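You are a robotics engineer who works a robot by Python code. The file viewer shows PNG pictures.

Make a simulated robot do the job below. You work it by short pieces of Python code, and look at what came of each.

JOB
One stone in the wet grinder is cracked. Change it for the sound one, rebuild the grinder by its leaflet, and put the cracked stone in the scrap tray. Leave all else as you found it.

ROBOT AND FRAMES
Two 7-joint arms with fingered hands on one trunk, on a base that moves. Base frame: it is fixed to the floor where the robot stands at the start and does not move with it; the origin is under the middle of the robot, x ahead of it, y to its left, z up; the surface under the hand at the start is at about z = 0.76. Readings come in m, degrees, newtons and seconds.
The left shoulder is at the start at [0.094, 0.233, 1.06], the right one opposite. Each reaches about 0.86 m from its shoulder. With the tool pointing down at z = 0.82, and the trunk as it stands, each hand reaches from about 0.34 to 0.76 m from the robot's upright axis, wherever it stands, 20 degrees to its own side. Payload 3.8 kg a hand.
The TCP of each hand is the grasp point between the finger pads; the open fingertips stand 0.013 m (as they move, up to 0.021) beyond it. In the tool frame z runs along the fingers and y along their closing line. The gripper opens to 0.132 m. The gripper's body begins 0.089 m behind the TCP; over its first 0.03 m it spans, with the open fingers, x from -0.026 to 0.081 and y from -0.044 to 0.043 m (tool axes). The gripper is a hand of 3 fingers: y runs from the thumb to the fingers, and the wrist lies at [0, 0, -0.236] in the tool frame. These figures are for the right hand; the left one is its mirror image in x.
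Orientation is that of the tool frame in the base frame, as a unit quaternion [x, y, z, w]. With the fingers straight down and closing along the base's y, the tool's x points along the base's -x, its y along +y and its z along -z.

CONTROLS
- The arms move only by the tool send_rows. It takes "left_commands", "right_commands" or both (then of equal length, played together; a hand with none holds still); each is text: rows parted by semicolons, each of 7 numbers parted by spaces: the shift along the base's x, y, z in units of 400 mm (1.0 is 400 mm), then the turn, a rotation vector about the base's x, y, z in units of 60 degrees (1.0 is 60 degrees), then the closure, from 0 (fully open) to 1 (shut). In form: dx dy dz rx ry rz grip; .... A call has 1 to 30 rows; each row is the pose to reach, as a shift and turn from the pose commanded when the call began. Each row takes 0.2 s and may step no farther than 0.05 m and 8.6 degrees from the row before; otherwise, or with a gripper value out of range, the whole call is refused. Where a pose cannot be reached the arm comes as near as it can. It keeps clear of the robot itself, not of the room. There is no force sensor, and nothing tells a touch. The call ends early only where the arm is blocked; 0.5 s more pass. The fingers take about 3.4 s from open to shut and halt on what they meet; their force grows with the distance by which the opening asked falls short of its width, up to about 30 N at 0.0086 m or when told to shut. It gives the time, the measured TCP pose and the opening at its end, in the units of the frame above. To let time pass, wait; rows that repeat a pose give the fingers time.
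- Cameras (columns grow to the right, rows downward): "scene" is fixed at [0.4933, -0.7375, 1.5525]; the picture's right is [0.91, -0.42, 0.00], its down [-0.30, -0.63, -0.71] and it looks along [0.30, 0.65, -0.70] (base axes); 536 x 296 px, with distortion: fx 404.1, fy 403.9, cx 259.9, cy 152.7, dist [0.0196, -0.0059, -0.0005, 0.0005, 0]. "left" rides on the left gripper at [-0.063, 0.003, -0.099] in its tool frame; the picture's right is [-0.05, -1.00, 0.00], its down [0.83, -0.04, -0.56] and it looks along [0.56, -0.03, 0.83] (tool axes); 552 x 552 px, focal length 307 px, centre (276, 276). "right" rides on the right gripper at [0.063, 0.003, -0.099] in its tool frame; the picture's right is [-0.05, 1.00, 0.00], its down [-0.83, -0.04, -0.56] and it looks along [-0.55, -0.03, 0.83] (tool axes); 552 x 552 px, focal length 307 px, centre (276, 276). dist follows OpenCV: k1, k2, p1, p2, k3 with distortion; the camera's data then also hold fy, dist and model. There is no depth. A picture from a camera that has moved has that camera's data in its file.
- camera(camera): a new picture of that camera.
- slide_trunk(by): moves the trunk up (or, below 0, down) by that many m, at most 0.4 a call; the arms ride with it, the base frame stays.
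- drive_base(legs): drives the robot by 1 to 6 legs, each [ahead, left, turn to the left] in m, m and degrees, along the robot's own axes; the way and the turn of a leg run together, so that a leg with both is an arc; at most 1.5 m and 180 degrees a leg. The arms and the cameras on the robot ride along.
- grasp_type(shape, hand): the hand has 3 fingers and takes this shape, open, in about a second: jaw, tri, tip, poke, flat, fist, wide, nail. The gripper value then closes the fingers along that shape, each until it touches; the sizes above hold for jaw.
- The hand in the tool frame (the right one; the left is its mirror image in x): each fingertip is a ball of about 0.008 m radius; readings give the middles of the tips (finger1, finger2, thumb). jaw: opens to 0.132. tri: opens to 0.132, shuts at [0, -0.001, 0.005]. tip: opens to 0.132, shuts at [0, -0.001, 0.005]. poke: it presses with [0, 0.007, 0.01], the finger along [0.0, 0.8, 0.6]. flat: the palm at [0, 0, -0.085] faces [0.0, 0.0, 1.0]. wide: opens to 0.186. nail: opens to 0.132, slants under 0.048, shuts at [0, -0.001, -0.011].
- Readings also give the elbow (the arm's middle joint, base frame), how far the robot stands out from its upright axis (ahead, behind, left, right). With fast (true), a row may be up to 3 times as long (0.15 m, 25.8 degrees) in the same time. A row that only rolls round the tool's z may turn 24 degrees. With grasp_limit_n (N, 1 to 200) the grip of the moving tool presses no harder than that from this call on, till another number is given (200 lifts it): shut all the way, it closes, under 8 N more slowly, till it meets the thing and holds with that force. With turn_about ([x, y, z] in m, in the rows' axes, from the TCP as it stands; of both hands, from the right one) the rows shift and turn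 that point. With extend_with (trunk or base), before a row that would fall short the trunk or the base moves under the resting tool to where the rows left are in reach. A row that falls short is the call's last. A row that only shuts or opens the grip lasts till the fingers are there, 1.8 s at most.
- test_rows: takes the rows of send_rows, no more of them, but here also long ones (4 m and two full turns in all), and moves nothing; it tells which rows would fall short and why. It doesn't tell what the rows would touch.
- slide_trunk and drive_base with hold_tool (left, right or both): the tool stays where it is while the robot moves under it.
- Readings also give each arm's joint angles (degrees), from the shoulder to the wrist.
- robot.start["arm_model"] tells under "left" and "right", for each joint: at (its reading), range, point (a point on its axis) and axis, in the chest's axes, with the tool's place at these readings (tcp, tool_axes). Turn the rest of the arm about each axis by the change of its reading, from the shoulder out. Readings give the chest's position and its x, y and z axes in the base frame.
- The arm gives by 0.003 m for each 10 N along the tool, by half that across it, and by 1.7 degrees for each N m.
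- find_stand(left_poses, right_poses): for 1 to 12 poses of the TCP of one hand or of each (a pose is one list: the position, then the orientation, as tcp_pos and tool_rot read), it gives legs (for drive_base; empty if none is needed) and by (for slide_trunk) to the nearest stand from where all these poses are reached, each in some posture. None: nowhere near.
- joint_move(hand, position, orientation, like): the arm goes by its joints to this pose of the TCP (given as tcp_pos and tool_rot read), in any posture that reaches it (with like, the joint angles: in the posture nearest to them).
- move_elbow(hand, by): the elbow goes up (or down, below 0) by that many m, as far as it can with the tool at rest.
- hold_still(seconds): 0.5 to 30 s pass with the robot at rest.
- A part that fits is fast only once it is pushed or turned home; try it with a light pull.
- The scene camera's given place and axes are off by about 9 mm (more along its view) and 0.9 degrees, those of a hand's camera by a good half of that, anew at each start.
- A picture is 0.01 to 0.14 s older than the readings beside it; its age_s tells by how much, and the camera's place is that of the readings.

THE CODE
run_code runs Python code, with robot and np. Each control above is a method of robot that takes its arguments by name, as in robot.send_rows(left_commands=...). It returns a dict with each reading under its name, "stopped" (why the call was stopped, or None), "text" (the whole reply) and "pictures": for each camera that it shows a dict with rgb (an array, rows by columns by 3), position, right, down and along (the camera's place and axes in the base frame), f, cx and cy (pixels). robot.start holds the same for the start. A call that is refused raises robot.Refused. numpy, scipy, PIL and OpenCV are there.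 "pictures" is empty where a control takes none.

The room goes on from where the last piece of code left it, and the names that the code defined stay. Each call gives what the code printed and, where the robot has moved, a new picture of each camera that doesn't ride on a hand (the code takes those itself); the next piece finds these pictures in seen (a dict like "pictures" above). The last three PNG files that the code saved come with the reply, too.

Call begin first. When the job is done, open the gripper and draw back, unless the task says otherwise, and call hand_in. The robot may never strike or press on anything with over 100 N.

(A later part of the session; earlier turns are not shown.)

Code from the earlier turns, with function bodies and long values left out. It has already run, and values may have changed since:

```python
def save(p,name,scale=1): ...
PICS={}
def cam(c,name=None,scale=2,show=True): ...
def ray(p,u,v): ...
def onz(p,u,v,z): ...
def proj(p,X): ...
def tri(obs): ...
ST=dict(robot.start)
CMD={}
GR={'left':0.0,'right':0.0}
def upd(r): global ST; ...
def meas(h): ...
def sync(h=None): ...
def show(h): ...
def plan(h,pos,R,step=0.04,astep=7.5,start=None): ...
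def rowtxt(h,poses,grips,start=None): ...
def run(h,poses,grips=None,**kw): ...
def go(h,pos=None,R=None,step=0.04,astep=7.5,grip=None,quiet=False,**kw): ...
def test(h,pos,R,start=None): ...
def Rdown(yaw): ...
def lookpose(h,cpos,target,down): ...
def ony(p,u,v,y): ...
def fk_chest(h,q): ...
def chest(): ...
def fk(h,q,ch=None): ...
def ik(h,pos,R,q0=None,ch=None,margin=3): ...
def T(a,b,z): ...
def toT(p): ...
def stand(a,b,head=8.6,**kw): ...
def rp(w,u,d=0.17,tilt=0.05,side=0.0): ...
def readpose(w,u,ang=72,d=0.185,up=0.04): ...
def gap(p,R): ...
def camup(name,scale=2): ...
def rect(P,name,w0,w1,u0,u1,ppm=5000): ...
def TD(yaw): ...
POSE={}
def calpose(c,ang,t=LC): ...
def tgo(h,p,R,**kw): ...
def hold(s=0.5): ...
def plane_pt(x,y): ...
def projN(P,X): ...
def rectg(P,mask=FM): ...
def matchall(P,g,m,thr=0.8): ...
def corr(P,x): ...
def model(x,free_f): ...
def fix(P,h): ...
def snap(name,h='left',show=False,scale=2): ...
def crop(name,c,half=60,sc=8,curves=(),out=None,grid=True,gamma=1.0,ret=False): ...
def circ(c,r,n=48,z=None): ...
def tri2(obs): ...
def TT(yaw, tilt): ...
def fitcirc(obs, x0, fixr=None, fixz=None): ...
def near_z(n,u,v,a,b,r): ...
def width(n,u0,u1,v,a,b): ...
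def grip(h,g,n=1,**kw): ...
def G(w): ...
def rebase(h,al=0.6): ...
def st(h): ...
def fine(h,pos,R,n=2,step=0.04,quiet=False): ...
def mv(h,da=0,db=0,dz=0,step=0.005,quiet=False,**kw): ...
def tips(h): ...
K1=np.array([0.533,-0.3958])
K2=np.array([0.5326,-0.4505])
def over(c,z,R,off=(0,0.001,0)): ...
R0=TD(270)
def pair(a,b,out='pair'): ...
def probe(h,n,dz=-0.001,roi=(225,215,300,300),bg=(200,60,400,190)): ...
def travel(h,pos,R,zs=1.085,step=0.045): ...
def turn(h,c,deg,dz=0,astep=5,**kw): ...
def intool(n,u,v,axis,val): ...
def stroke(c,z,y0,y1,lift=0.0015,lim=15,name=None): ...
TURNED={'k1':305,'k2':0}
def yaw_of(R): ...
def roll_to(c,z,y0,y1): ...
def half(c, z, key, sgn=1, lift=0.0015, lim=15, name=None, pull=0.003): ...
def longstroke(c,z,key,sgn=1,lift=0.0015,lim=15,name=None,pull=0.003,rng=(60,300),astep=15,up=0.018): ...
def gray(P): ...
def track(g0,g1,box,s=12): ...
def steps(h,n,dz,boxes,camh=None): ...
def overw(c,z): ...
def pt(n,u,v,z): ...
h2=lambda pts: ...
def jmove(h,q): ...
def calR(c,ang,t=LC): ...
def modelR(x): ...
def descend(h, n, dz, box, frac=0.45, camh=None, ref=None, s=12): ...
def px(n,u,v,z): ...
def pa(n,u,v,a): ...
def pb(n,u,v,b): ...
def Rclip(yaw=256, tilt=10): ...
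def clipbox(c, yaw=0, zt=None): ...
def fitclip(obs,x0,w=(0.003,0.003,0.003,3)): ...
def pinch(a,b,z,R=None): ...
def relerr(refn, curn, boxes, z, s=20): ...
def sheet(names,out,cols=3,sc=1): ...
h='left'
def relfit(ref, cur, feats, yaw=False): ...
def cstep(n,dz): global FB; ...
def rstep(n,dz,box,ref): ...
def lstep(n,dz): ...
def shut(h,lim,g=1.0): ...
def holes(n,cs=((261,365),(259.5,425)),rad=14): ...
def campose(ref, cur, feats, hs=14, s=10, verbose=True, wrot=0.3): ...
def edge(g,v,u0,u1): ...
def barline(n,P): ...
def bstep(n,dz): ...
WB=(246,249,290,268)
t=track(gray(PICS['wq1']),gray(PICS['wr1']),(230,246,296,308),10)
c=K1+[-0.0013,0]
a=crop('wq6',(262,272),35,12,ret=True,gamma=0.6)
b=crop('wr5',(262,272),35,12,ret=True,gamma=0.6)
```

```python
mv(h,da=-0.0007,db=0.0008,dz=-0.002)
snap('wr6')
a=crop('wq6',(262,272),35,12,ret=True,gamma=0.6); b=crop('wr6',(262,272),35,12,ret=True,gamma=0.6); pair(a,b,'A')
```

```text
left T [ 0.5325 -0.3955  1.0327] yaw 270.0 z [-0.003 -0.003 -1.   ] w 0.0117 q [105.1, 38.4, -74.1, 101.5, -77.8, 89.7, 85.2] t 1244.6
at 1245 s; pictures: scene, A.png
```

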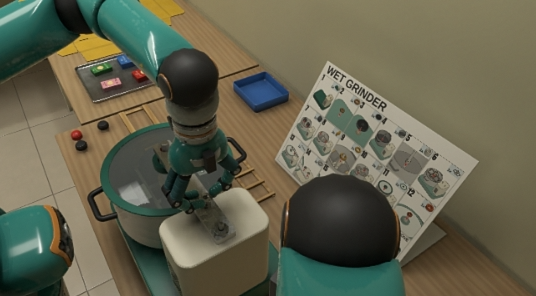

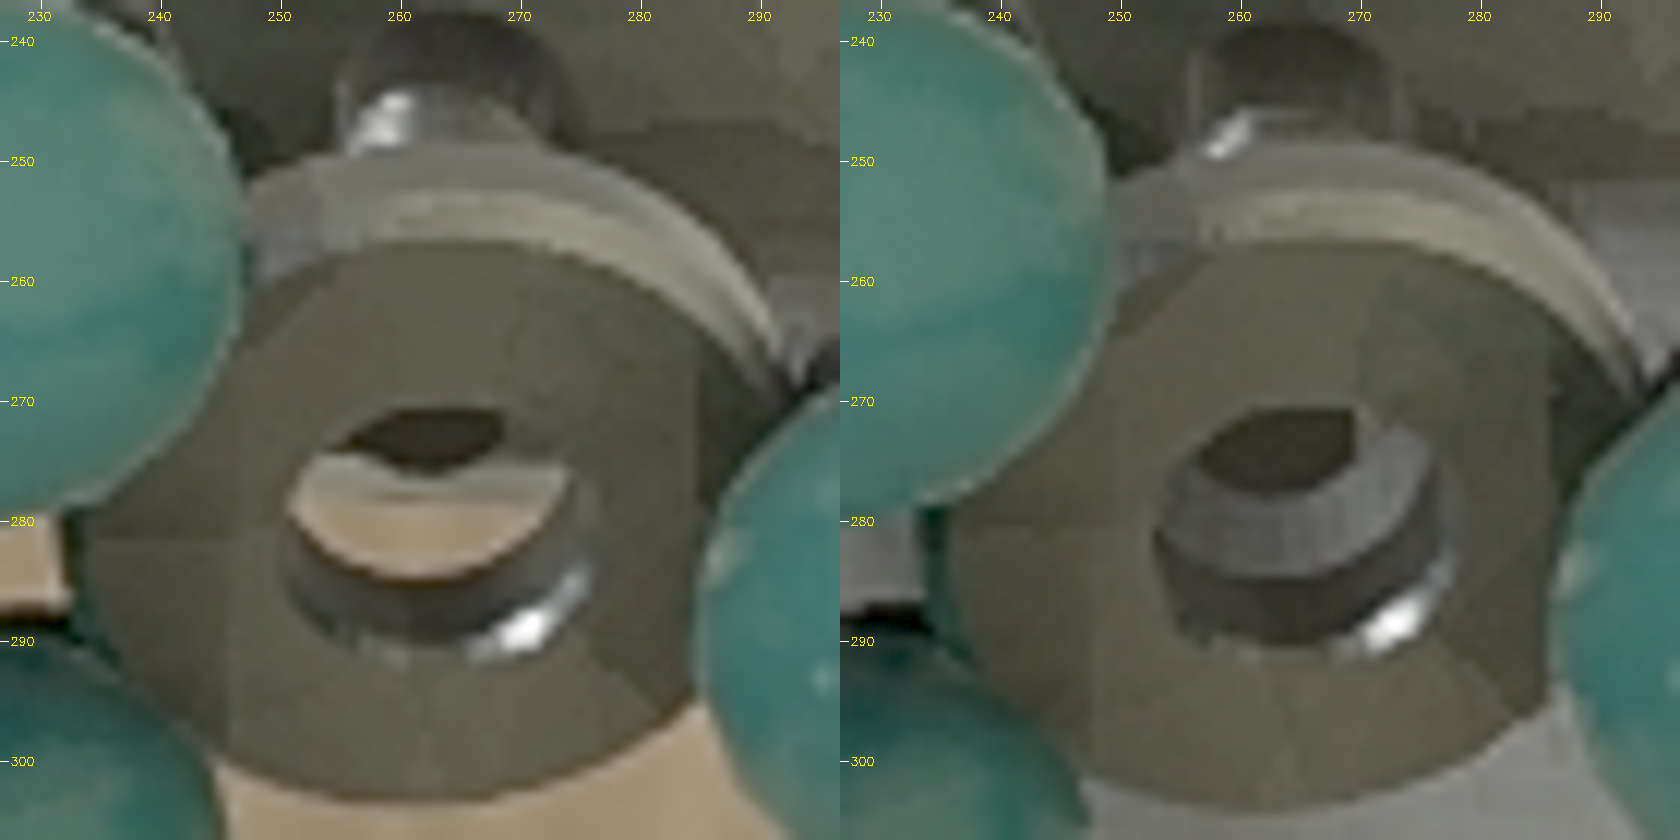

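```python
mv(h,da=-0.0004,quiet=True)
ok=rstep(5,-0.002,WB,'wr6')
snap('wr7')
if ok:
    mv(h,dz=1.0133-CMD[h][0][2],step=0.002)
    snap('wr8')
    print(grip(h,G(0.028),2)[0])
    snap('wr9')
    a=crop('wr7',(262,276),45,6,ret=True,gamma=0.7); b=crop('wr8',(262,276),45,6,ret=True,gamma=0.7); c=crop('wr9',(262,276),45,6,ret=True,gamma=0.7); pair(np.hstack([a,b]),c,'A')
    mv(h,dz=0.06,step=0.01)
for n in ['a1','a2','a3','a4','t1','t2','t3','t4','t5','t6','b1','b2','b3','b4','b5','b6','u0','u1','u2','u3','u4','u0s','u4s','w0','w1','y0']:
    hh,pp,RR=POSE[n]; M=RR.as_matrix(); x=toT(M[:,0]); print(n,hh,np.round(toT(pp),4),'yaw %.1f'%(np.degrees(np.arctan2(x[1],x[0]))%360),np.round(toT(M[:,2]),3))
sheet(['a1','a2','a3','a4','t1','t2'],'B')
sheet(['b1','b2','u4s','u4','x1','x2'],'C'); print(TURNED)
```

```text
cmd 1.0305 meas 1.0310 w 0.0117 part [0.   0.09 0.96]
cmd 1.0285 meas 1.0306 w 0.0117 part [-0.06  0.12  0.94]
cmd 1.0265 meas 1.0279 w 0.0117 part [-0.06  0.16  0.93]
cmd 1.0245 meas 1.0244 w 0.0117 part [-0.09  0.19  0.92]
cmd 1.0225 meas 1.0226 w 0.0117 part [-0.14  0.21  0.91]
left T [ 0.5328 -0.3958  1.015 ] yaw 270.0 z [-0.004 -0.001 -1.   ] w 0.0116 q [103.5, 37.9, -75.2, 102.3, -79.7, 88.2, 85.8] t 1249.1
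0.0278
left T [ 0.5318 -0.3948  1.0744] yaw 270.0 z [-0.004 -0.001 -1.   ] w 0.0279 q [108.5, 39.1, -71.4, 99.5, -74.0, 93.3, 84.3] t 1252.3
a1 left [ 0.5344 -0.2256  1.0501] yaw 270.0 [-0.001  0.002 -1.   ]
a2 left [ 0.5344 -0.2257  1.0308] yaw 270.0 [-0.    -0.006 -1.   ]
a3 left [ 0.5333 -0.2271  1.0351] yaw 269.8 [ 0.001 -0.007 -1.   ]
a4 left [ 0.5334 -0.1699  1.0889] yaw 270.0 [-0.    -0.006 -1.   ]
t1 left [0.4394 0.172  0.9295] yaw 269.7 [ 0.001 -0.004 -1.   ]
t2 left [0.4185 0.2018 0.8488] yaw 269.9 [-0.    -0.006 -1.   ]
t3 left [0.4112 0.2258 0.7741] yaw 270.3 [ 0.005  0.004 -1.   ]
t4 left [0.4113 0.2255 0.7745] yaw 270.3 [ 0.004  0.001 -1.   ]
t5 left [0.4109 0.2234 0.8158] yaw 270.3 [ 0.004  0.001 -1.   ]
t6 left [0.4412 0.1857 0.8348] yaw 270.3 [ 0.005  0.004 -1.   ]
b1 left [ 0.5341 -0.3964  1.0589] yaw 269.9 [-0.    -0.006 -1.   ]
b2 left [ 0.534  -0.3952  1.0344] yaw 270.1 [-0.003  0.    -1.   ]
b3 left [ 0.5331 -0.3943  1.0343] yaw 270.1 [-0.004  0.002 -1.   ]
b4 left [ 0.5333 -0.3946  1.0338] yaw 270.1 [-0.003  0.    -1.   ]
b5 left [ 0.5334 -0.3941  1.0336] yaw 294.9 [-0.007  0.    -1.   ]
b6 left [ 0.5333 -0.3934  1.0349] yaw 300.2 [ 0.001 -0.003 -1.   ]
u0 left [ 0.5333 -0.4505  1.0356] yaw 340.3 [ 0.  0. -1.]
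u1 left [ 0.5316 -0.45    1.0363] yaw 340.3 [-0.006 -0.    -1.   ]
u2 left [ 0.5311 -0.4492  1.0377] yaw 340.4 [-0.004 -0.001 -1.   ]
u3 left [ 0.5331 -0.4499  1.0398] yaw 340.0 [-0.005  0.003 -1.   ]
u4 left [ 0.5336 -0.4499  1.0411] yaw 340.3 [-0.001  0.002 -1.   ]
u0s left [ 0.5331 -0.4502  1.0345] yaw 40.3 [-0.001  0.002 -1.   ]
u4s left [ 0.5311 -0.4488  1.0387] yaw 40.3 [-0.002 -0.001 -1.   ]
w0 left [ 0.5341 -0.3969  1.0357] yaw 275.0 [-0.003  0.    -1.   ]
w1 left [ 0.5342 -0.3964  1.0364] yaw 274.9 [ 0.002  0.004 -1.   ]
y0 left [ 0.5341 -0.451   1.0558] yaw 270.0 [-0.001  0.002 -1.   ]
{'k1': 1565, 'k2': 1500}
at 1252 s; pictures: scene, A.png, B.png, C.png
```

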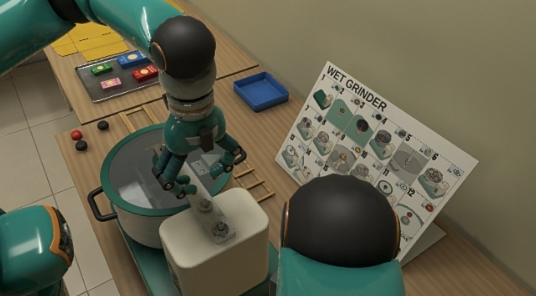

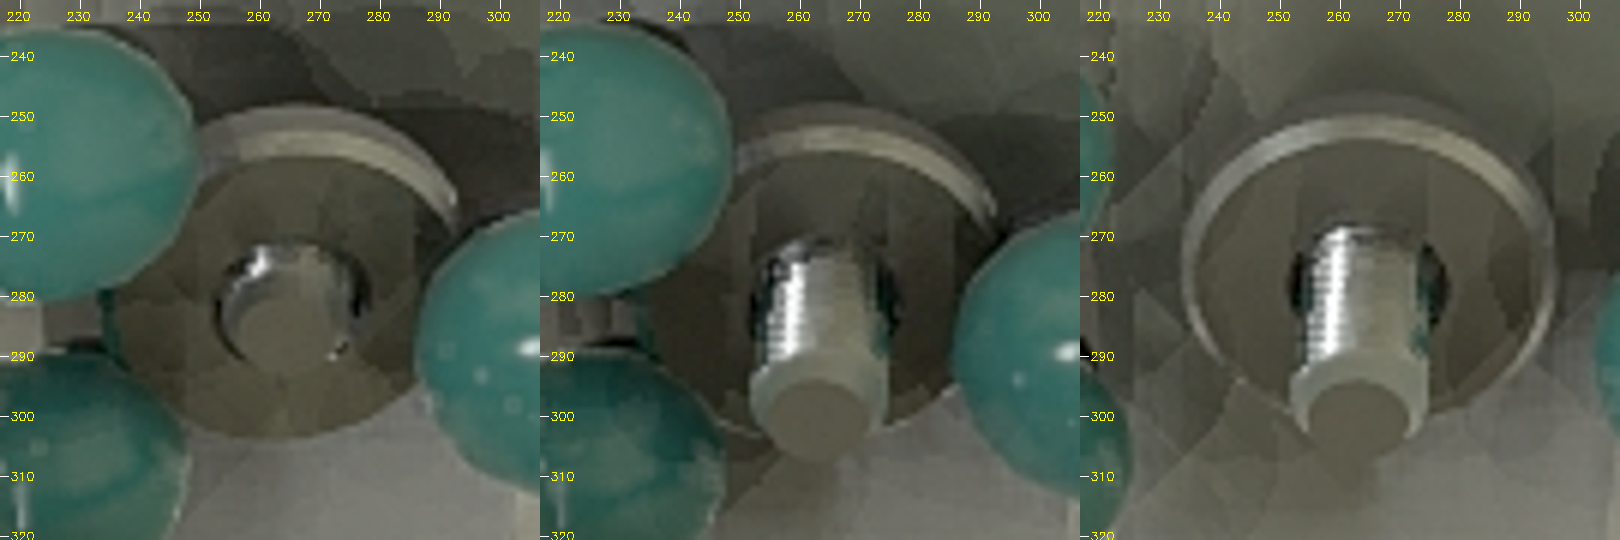

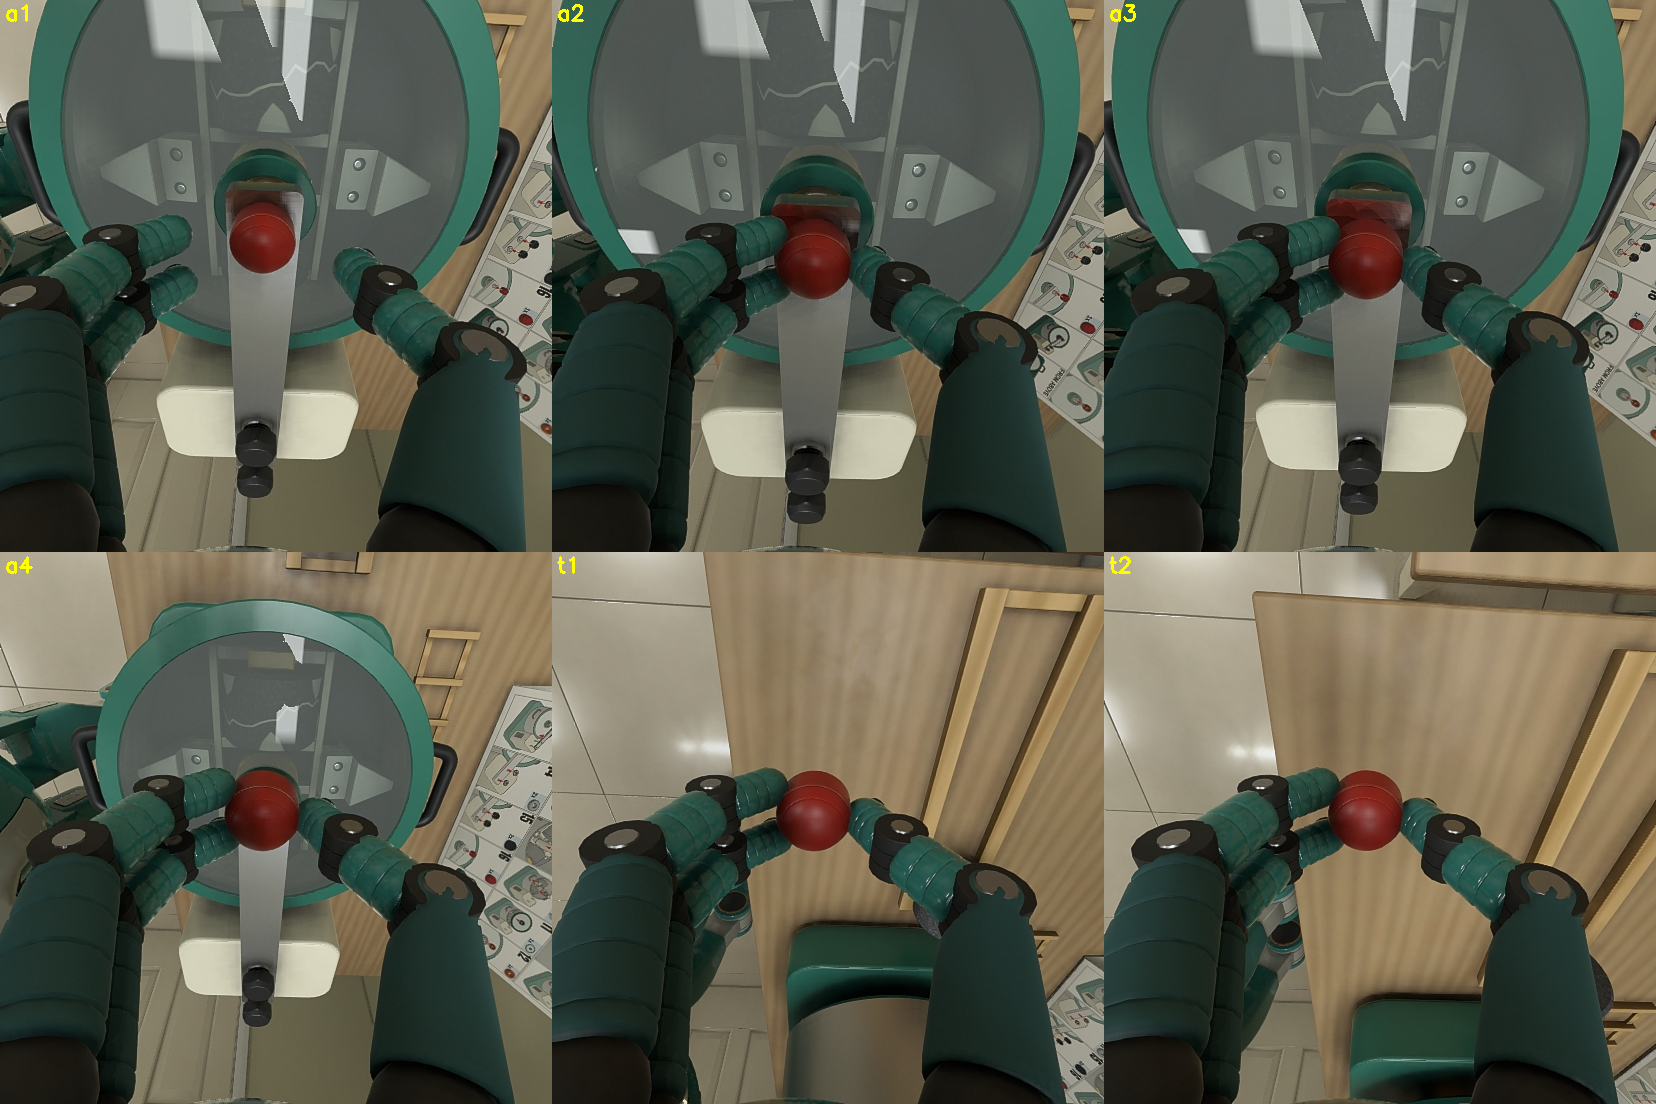

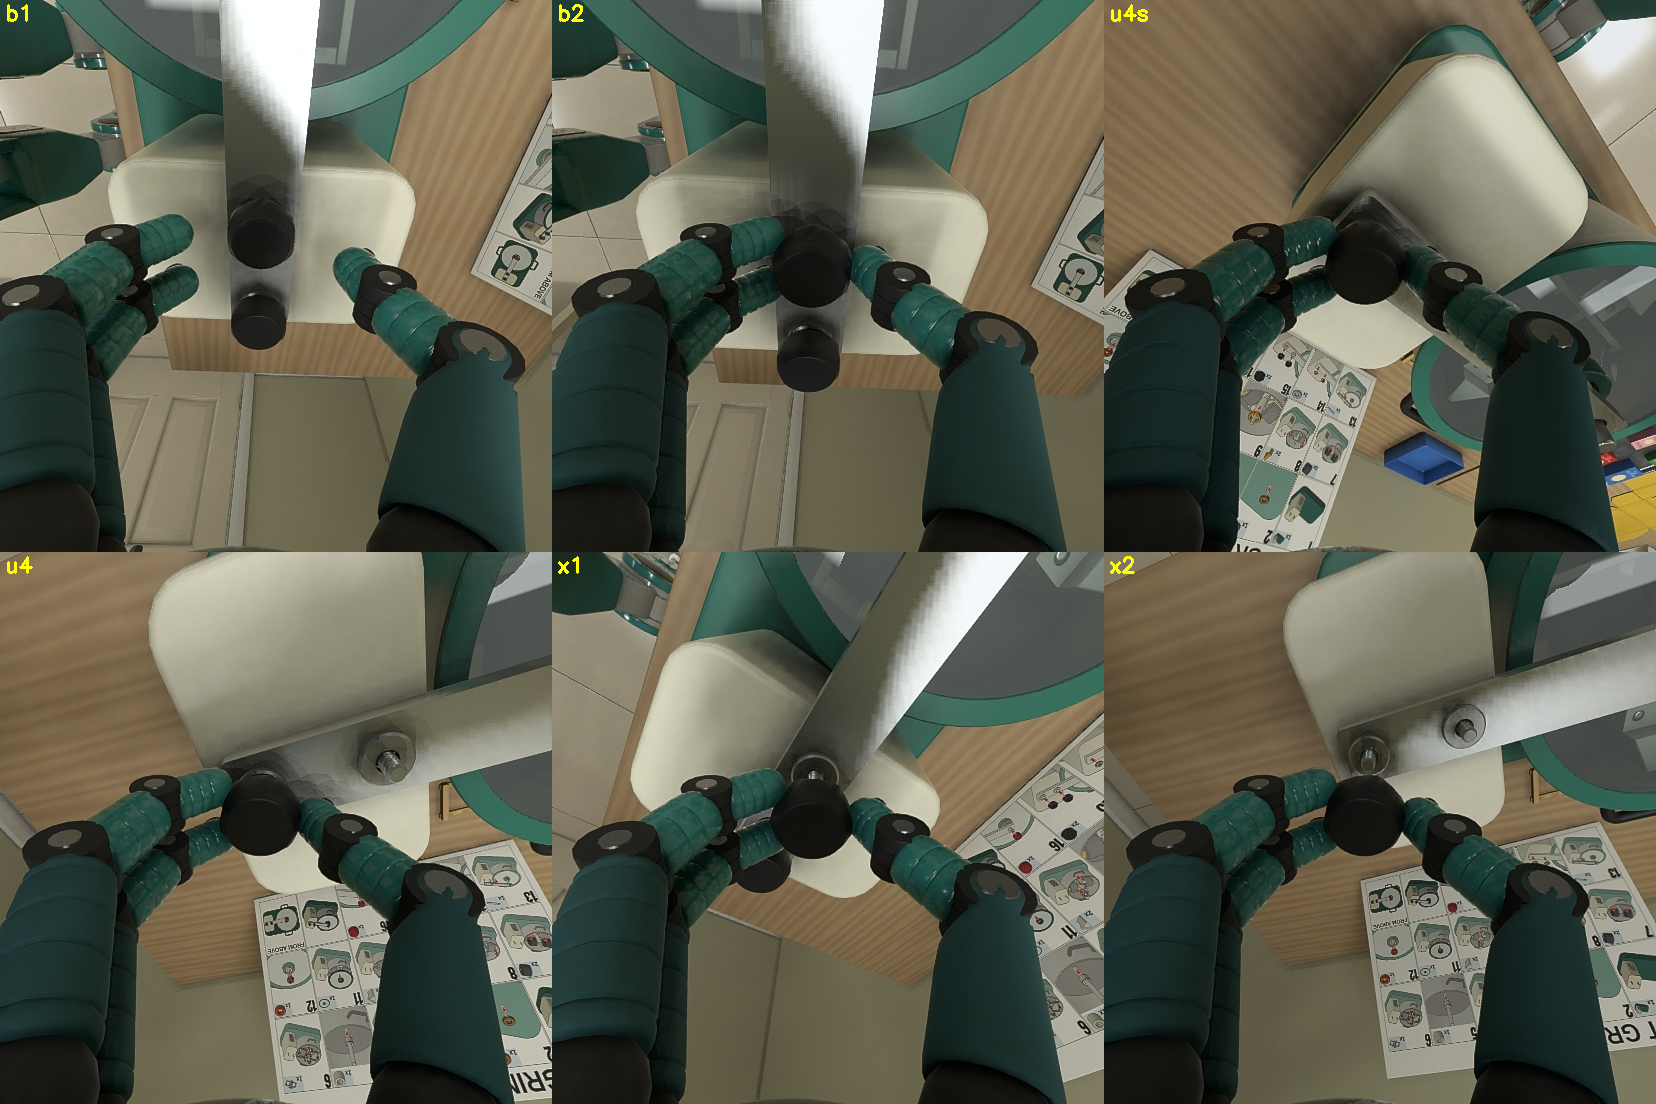

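```python
go(h,T(0.50,-0.2,1.09),R0,quiet=True)
upd(robot.grasp_type(shape='jaw',hand='left')); GR[h]=0.0
print(grip(h,G(0.05),2,grasp_limit_n=15)[0])
travel(h,T(0.4112,0.1695,0.815),R0,zs=1.09)
fine(h,T(0.4112,0.1695,0.80),R0,step=0.008)
snap('ka0')
a=crop('b1',(262,250),70,6,ret=True,gamma=0.5); b=crop('ka0',(262,250),70,6,ret=True,gamma=0.5); pair(a,b,'A')
sheet(['ka0'],'B',cols=1,sc=1.5)
```

```text
0.0505
left T [0.4117 0.1678 0.7986] yaw 270.0 z [-0.003  0.    -1.   ] w 0.0509 q [62.0, 105.1, -99.4, 102.0, -79.6, 42.5, 4.5] t 1262.6
at 1263 s; pictures: scene, A.png, B.png
```

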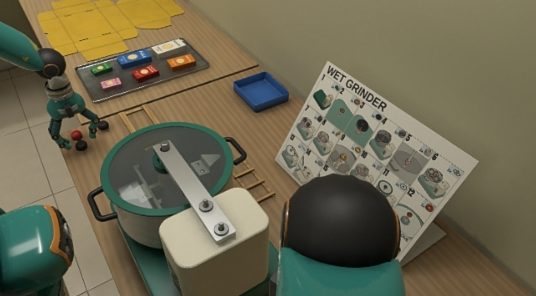

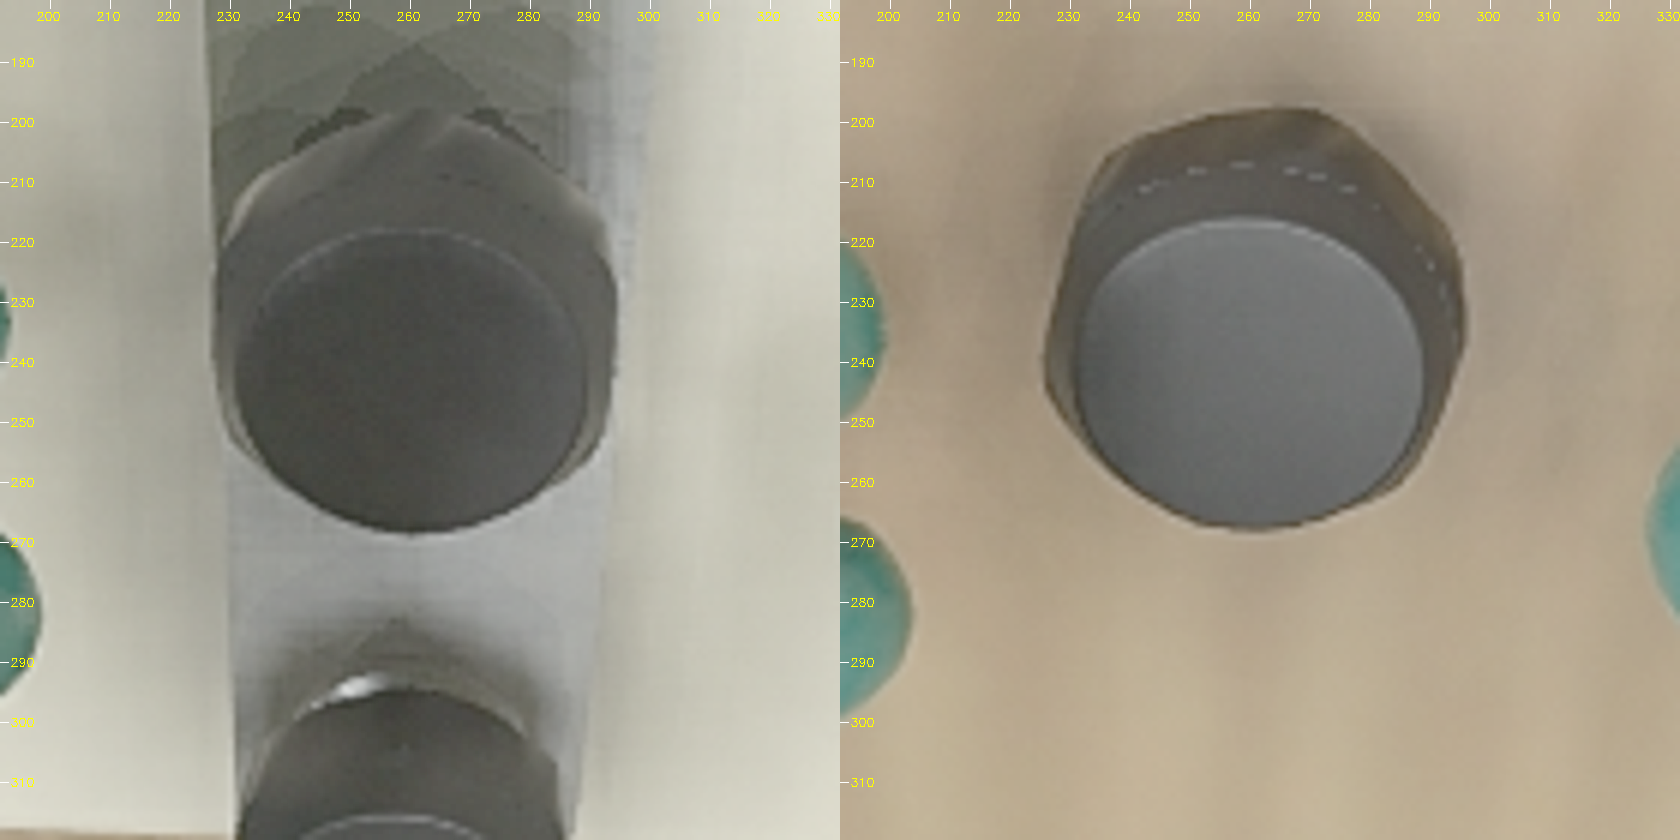

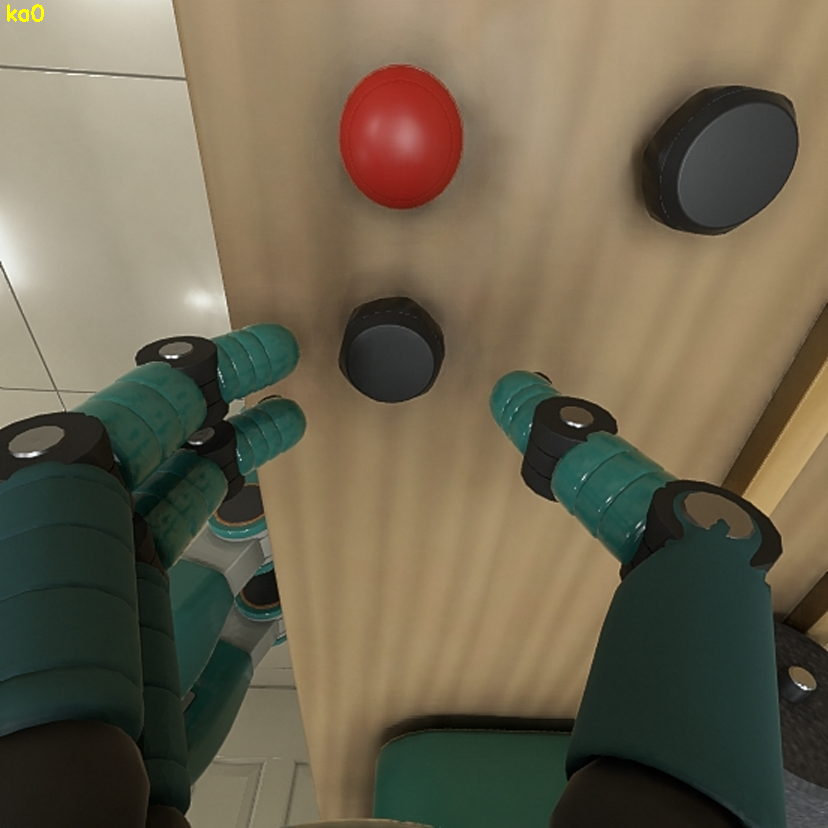

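```python
mv(h,dz=-0.0245,db=0.0003,step=0.005)
snap('ka1')
shut(h,12); snap('ka2')
mv(h,dz=0.02,step=0.005); snap('ka3')
a=crop('b2',(262,265),55,5,ret=True,gamma=0.5); b=crop('ka1',(262,265),55,5,ret=True,gamma=0.5); c=crop('ka3',(262,265),55,5,ret=True,gamma=0.5); pair(np.hstack([a,b]),c,'A')
a=crop('x1',(262,245),60,7,ret=True,gamma=0.5); b=crop('u4',(262,245),60,7,ret=True,gamma=0.5); pair(a,b,'B')
```

```text
left T [0.4116 0.1688 0.7742] yaw 270.0 z [-0.003  0.    -1.   ] w 0.0509 q [59.8, 101.9, -100.2, 99.6, -80.1, 39.4, 5.0] t 1264.1
shut w 0.0244
left T [0.412  0.1683 0.7944] yaw 270.2 z [-0.004  0.002 -1.   ] w 0.0244 q [61.0, 104.6, -98.8, 101.5, -79.7, 42.0, 4.6] t 1267.5
at 1268 s; pictures: scene, A.png, B.png
```

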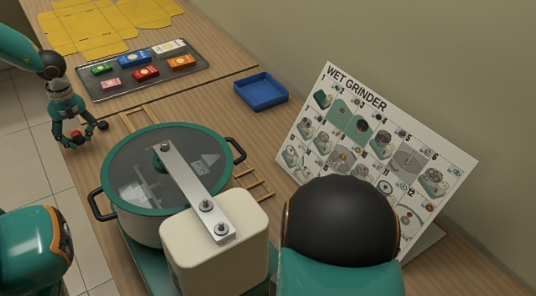

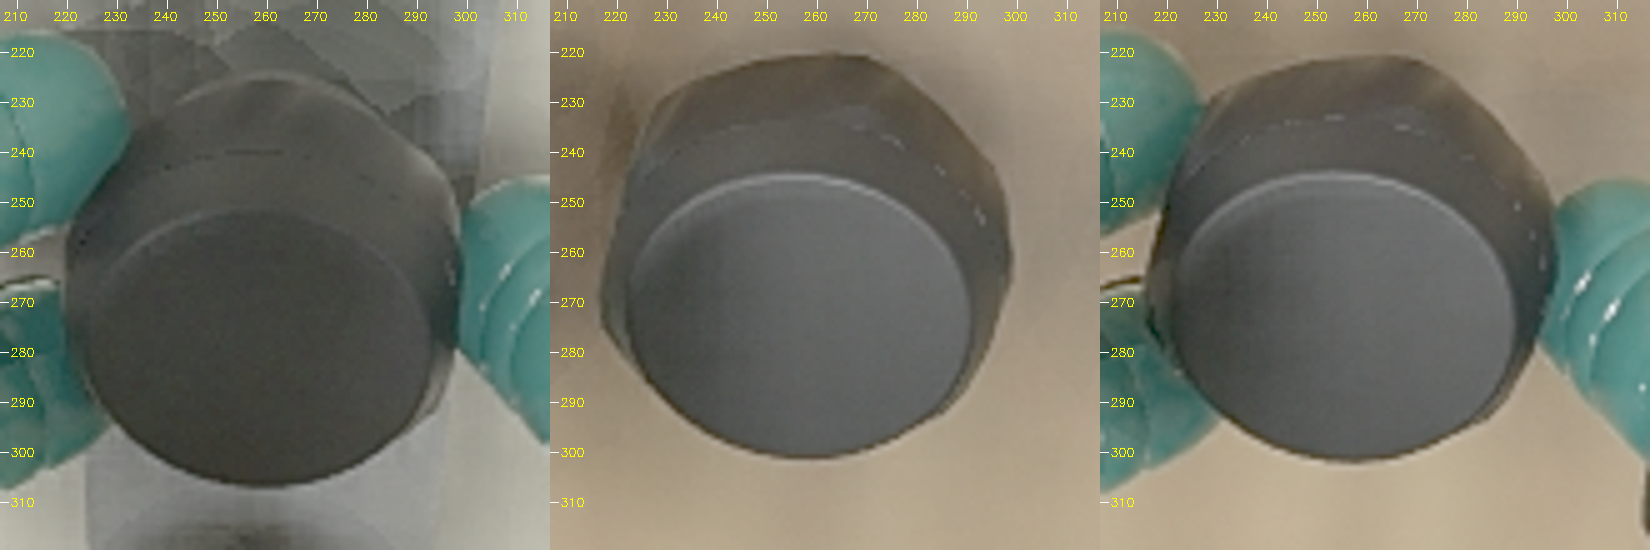

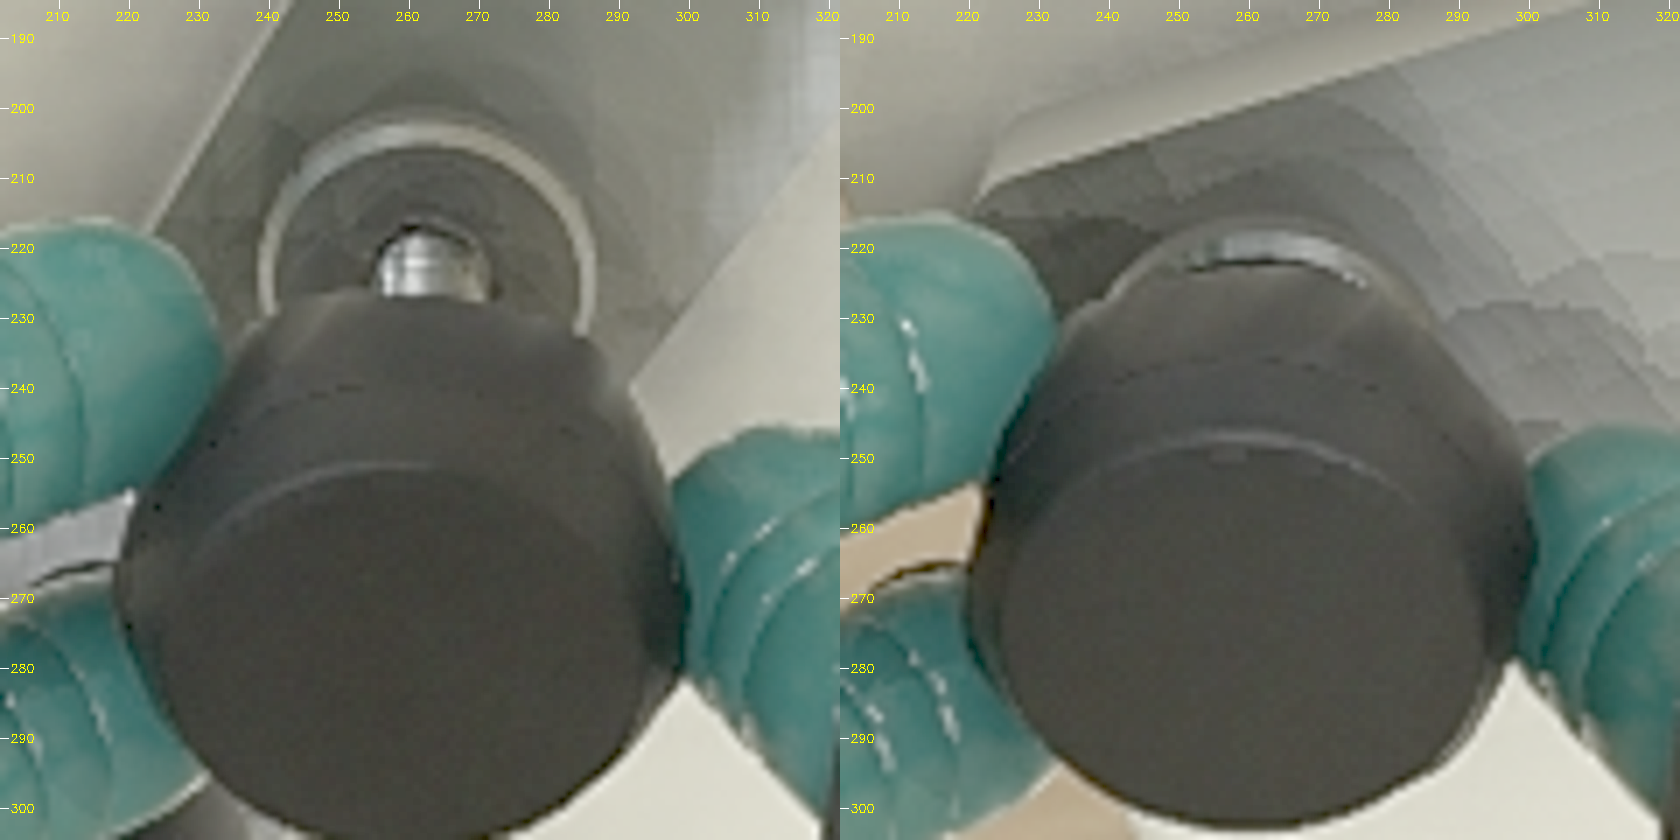

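```python
def tool_of(n,X):
    _,p,R=POSE[n]; return R.inv().apply(X-p)
def circ_c(n,ul,ur,vt,vb,z):
    um=(ul+ur)/2; A=onz(PICS[n],um,vt,z); B=onz(PICS[n],um,vb,z); C=(A+B)/2; vm=proj(PICS[n],C)[1]
    L=onz(PICS[n],ul,vm,z); R_=onz(PICS[n],ur,vm,z); print('dia',round(np.linalg.norm(A-B)*1000,1),round(np.linalg.norm(L-R_)*1000,1)); return (L+R_)/2
for n,e in (('b2',(224.5,293,251.3,307.2)),('ka3',(221.5,290,243.5,302)),('u4',(225,293.5,245.7,303))):
    X=circ_c(n,*e,POSE[n][1][2]+0.0065); print(n,np.round(toT(X),4),np.round(tool_of(n,X),4))
KOFF=tool_of('ka3',circ_c('ka3',221.5,290,243.5,302,POSE['ka3'][1][2]+0.0065)); KOFF[2]=0
mv(h,dz=1.075-CMD[h][0][2],step=0.04,quiet=True)
R3=TD(340)
go(h,over(K2,1.075,R3,KOFF),R3,step=0.04,quiet=True)
fine(h,over(K2,1.060,R3,KOFF),R3,step=0.008)
snap('ka4')
crop('ka4',(262,250),60,8,gamma=0.5,out='A',curves=[circ(T(*K2,1.0205),0.004),circ(T(*K2,1.0205),0.011)])
```

```text
dia 25.6 25.8
b2 [ 0.5324 -0.396   1.0409] [ 0.0008  0.0016 -0.0065]
dia 26.9 26.2
ka3 [0.4102 0.1698 0.8009] [-0.0015  0.0018 -0.0065]
dia 26.0 25.8
u4 [ 0.5336 -0.4524  1.0476] [ 0.0008  0.0023 -0.0065]
dia 26.9 26.2
left T [ 0.5365 -0.4495  1.0595] yaw 340.3 z [-0.001  0.004 -1.   ] w 0.0244 q [112.0, 30.2, -76.0, 91.3, -73.7, 89.6, 154.7] t 1274.7
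at 1275 s; pictures: scene, A.png
```

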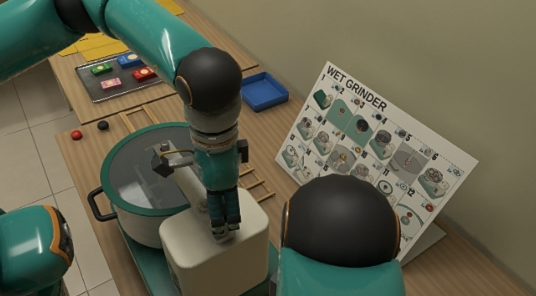

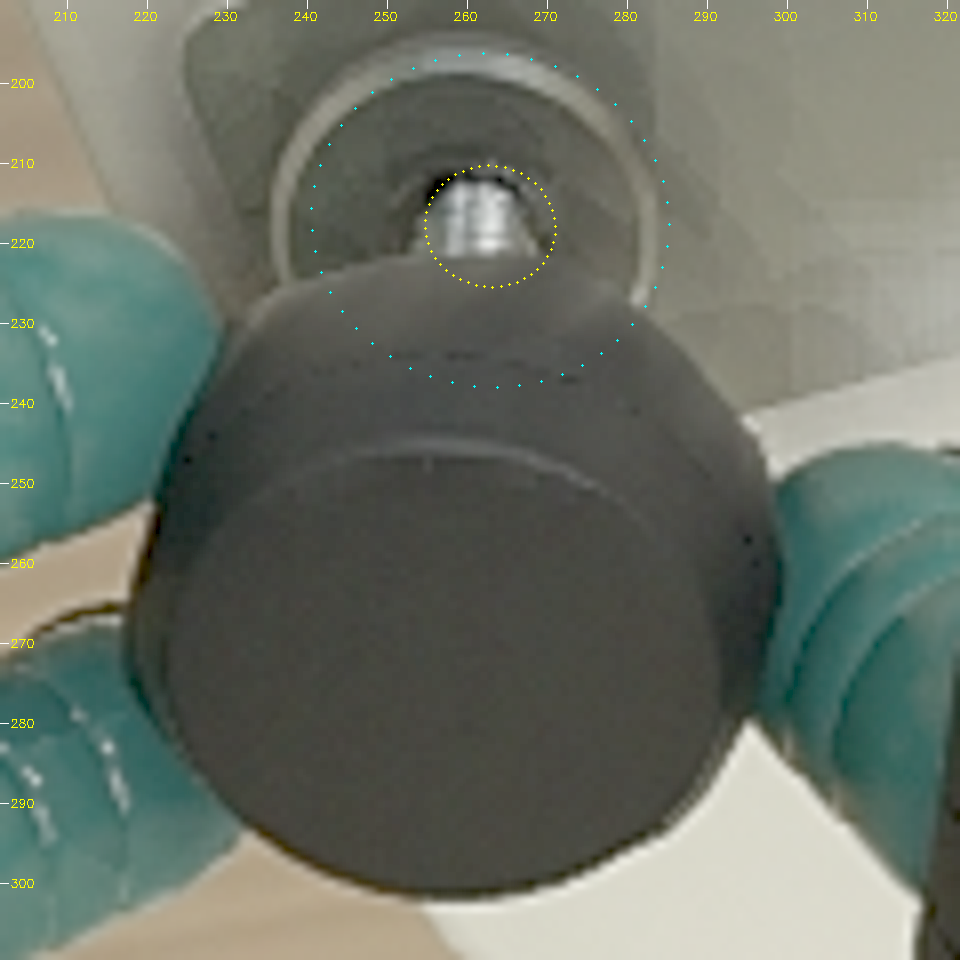

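```python
def stud_c(n,ul,ur,vt,z=1.0205,rad=0.004):
    P=PICS[n]; um=(ul+ur)/2; A=onz(P,um,vt,z); d=onz(P,um,vt+5,z)-A; d/=np.linalg.norm(d); return A+d*rad
for n,e,s_ in (('ka4',(222.5,292,244,302.5),(253,269,211.7)),('x1',(224,293,250.3,306.5),(255.3,271.5,217.3))):
    X=circ_c(n,*e,POSE[n][1][2]+0.0065); S=stud_c(n,*s_); print(n,'knob',np.round(toT(X),4),'stud',np.round(toT(S),4),'need',np.round(toT(S-X)[:2]*1000,1), 'tool',np.round(POSE[n][2].inv().apply(np.r_[(S-X)[:2],0])*1000,1))
crop('x1',(262,260),60,8,gamma=0.5,out='A')
```

```text
dia 26.5 26.1
ka4 knob [ 0.5355 -0.4522  1.066 ] stud [ 0.533  -0.4516  1.0205] need [-2.5  0.6] tool [-2.5  0.3  0. ]
dia 26.4 26.6
x1 knob [ 0.5336 -0.3981  1.0647] stud [ 0.5327 -0.3955  1.0205] need [-0.9  2.6] tool [-2.7 -0.5 -0. ]
at 1275 s; pictures: A.png
```

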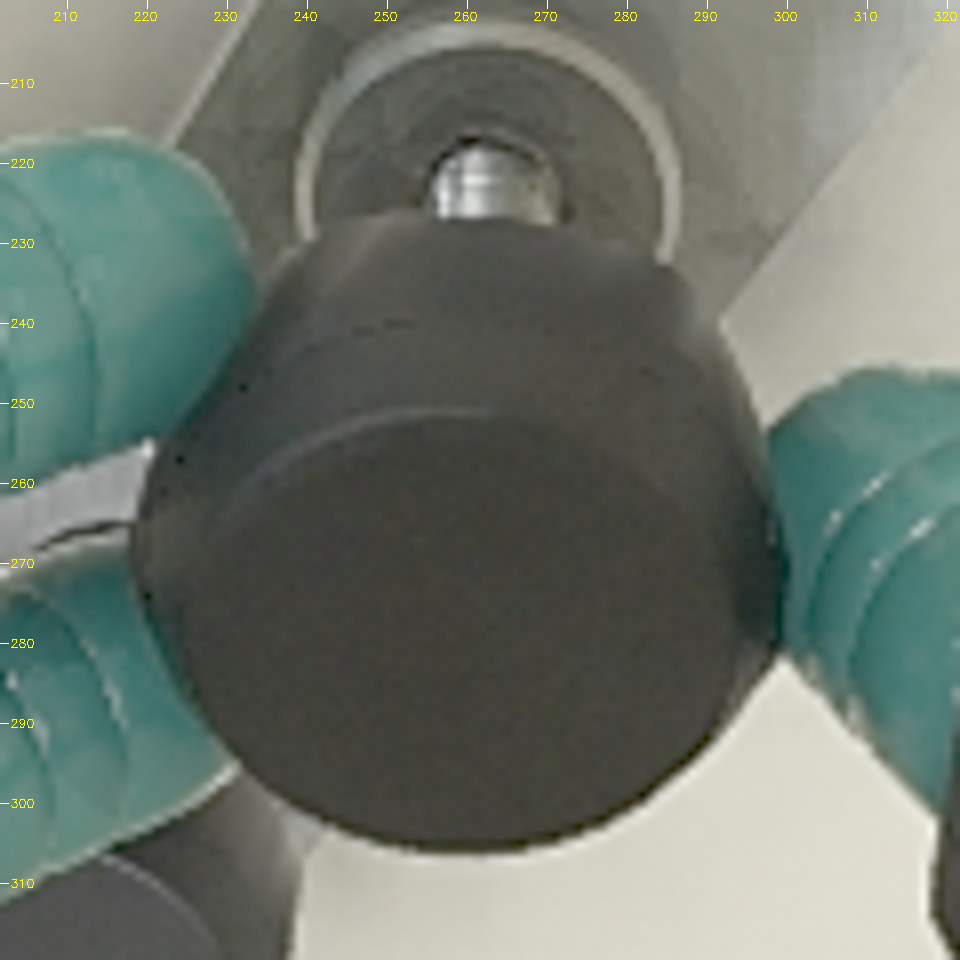

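```python
mv(h,da=-0.0015,db=0.0004,quiet=True)
mv(h,dz=1.051-CMD[h][0][2],step=0.003)
snap('ka5')
def kdesc(n,dz,box,ref,kn):
    g=gray(snap('pr')); box=list(box); slow=0; gk=gray(PICS[kn])
    for i in range(n):
        mv(h,dz=dz,quiet=True); g1=gray(snap('pr')); t=track(g,g1,box,8); g=g1
        if np.isfinite(t[0]): box=[box[0]+int(round(t[0])),box[1]+int(round(t[1])),box[2]+int(round(t[0])),box[3]+int(round(t[1]))]
        print('cmd %.4f meas %.4f w %.4f'%(CMD[h][0][2],ST[h+'_tcp_pos'][2],ST[h+'_gripper_width']),'bg',t,'knob',track(gk,g1,(228,280,290,308),6))
        slow=slow+1 if np.hypot(t[0],t[1])<0.4*ref else 0
        if slow>=2: return True
    return False
sheet(['ka5'],'B',cols=1,sc=1.5)
kdesc(10,-0.0015,(355,175,415,235),1.3,'ka5')
snap('ka6')
a=crop('u4',(262,255),60,7,ret=True,gamma=0.5); b=crop('ka6',(262,255),60,7,ret=True,gamma=0.5); pair(a,b,'A')
```

```text
left T [ 0.534  -0.4482  1.0501] yaw 340.3 z [-0.001  0.004 -1.   ] w 0.0244 q [111.2, 30.3, -76.5, 92.4, -74.5, 88.7, 155.3] t 1276.3
cmd 1.0495 meas 1.0486 w 0.0244 bg [2.17 0.24 0.98] knob [-0.01  0.01  1.  ]
cmd 1.0480 meas 1.0482 w 0.0244 bg [0.53 0.96 0.98] knob [-0.01  0.03  1.  ]
cmd 1.0465 meas 1.0458 w 0.0244 bg [1.5  1.48 0.98] knob [-0.04  0.02  1.  ]
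cmd 1.0450 meas 1.0441 w 0.0244 bg [0.93 1.02 0.99] knob [-0.04  0.01  1.  ]
cmd 1.0435 meas 1.0423 w 0.0244 bg [1.06 1.11 0.98] knob [-0.03  0.02  1.  ]
cmd 1.0420 meas 1.0429 w 0.0244 bg [1.42 2.86 0.98] knob [-0.01  0.03  0.99]
cmd 1.0405 meas 1.0411 w 0.0244 bg [1.17 0.69 0.98] knob [-0.02  0.02  0.99]
cmd 1.0390 meas 1.0393 w 0.0244 bg [2.03 0.74 0.98] knob [0.16 0.14 0.99]
cmd 1.0375 meas 1.0390 w 0.0245 bg [0.18 0.6  0.98] knob [-0.37  0.88  0.99]
cmd 1.0360 meas 1.0395 w 0.0243 bg [1.04 0.17 0.99] knob [0.63 1.21 0.98]
at 1281 s; pictures: scene, B.png, A.png
```

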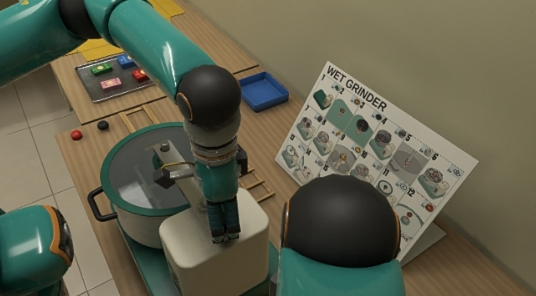

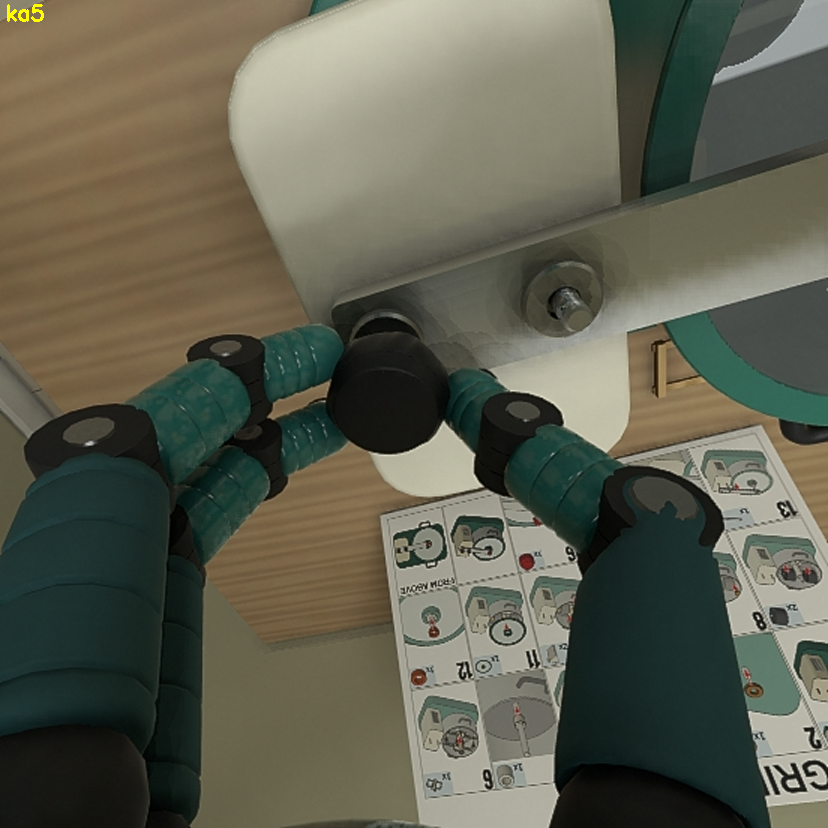

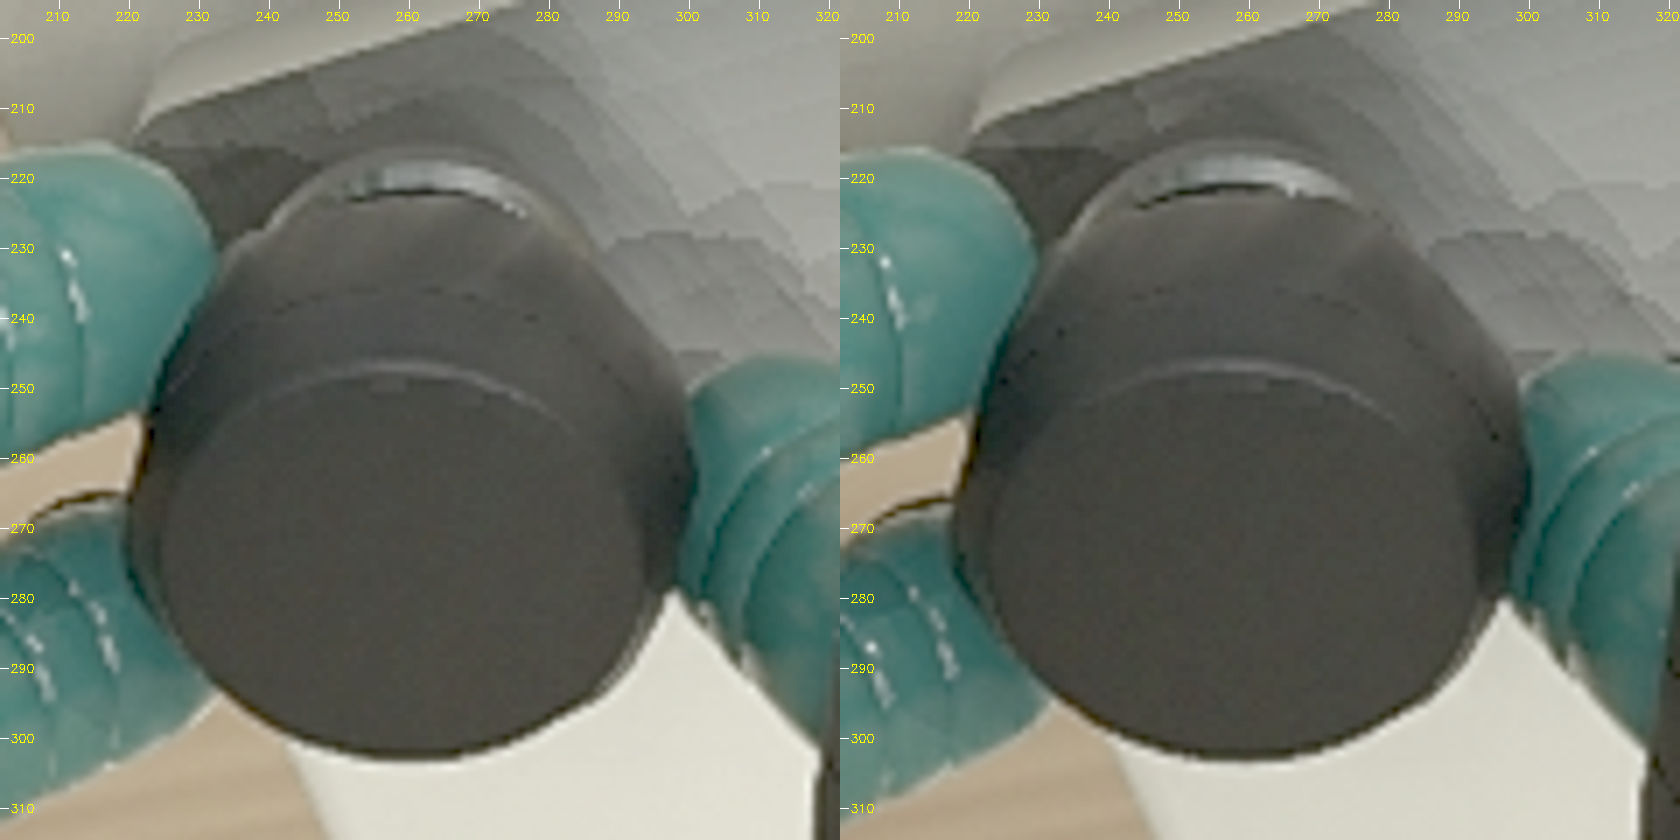

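```python
mv(h,dz=0.002,quiet=True)
c=toT(CMD[h][0]+CMD[h][1].apply([-0.002,0.0016,0]))[:2]; print(c,K2)
print(grip(h,1.0,1,grasp_limit_n=15)[0])
TURNED={'k1':0,'k2':0}
turn(h,c,-150,dz=-0.0005,astep=7.5); snap('ka7')
turn(h,c,-150,dz=-0.0005,astep=7.5); snap('ka8'); TURNED['k2']=-300
z1=ST['left_tcp_pos'][2]
steps(h,3,0.0015,[(228,280,290,308)])
mv(h,dz=-0.003,quiet=True)
sheet(['ka6','ka7','ka8'],'A')
```

```text
[ 0.5307 -0.4497] [ 0.5326 -0.4505]
0.0242
left T [ 0.5301 -0.4514  1.038 ] yaw 189.8 z [-0.002 -0.004 -1.   ] w 0.0242 q [103.7, 27.6, -68.5, 93.1, -81.8, 94.9, 7.3] t 1286.5
left T [ 0.5328 -0.4482  1.0383] yaw 39.7 z [ 0.004 -0.005 -1.   ] w 0.0231 q [99.8, 26.8, -63.7, 93.7, -85.5, 99.0, -142.4] t 1290.8
cmd 1.0385 meas 1.0384 w 0.0235 [-0.13  0.07  1.  ]
cmd 1.0400 meas 1.0386 w 0.0235 [-0.51 -0.25  0.99]
cmd 1.0415 meas 1.0381 w 0.0235 [-0.72 -1.03  0.99]
at 1292 s; pictures: scene, A.png
```

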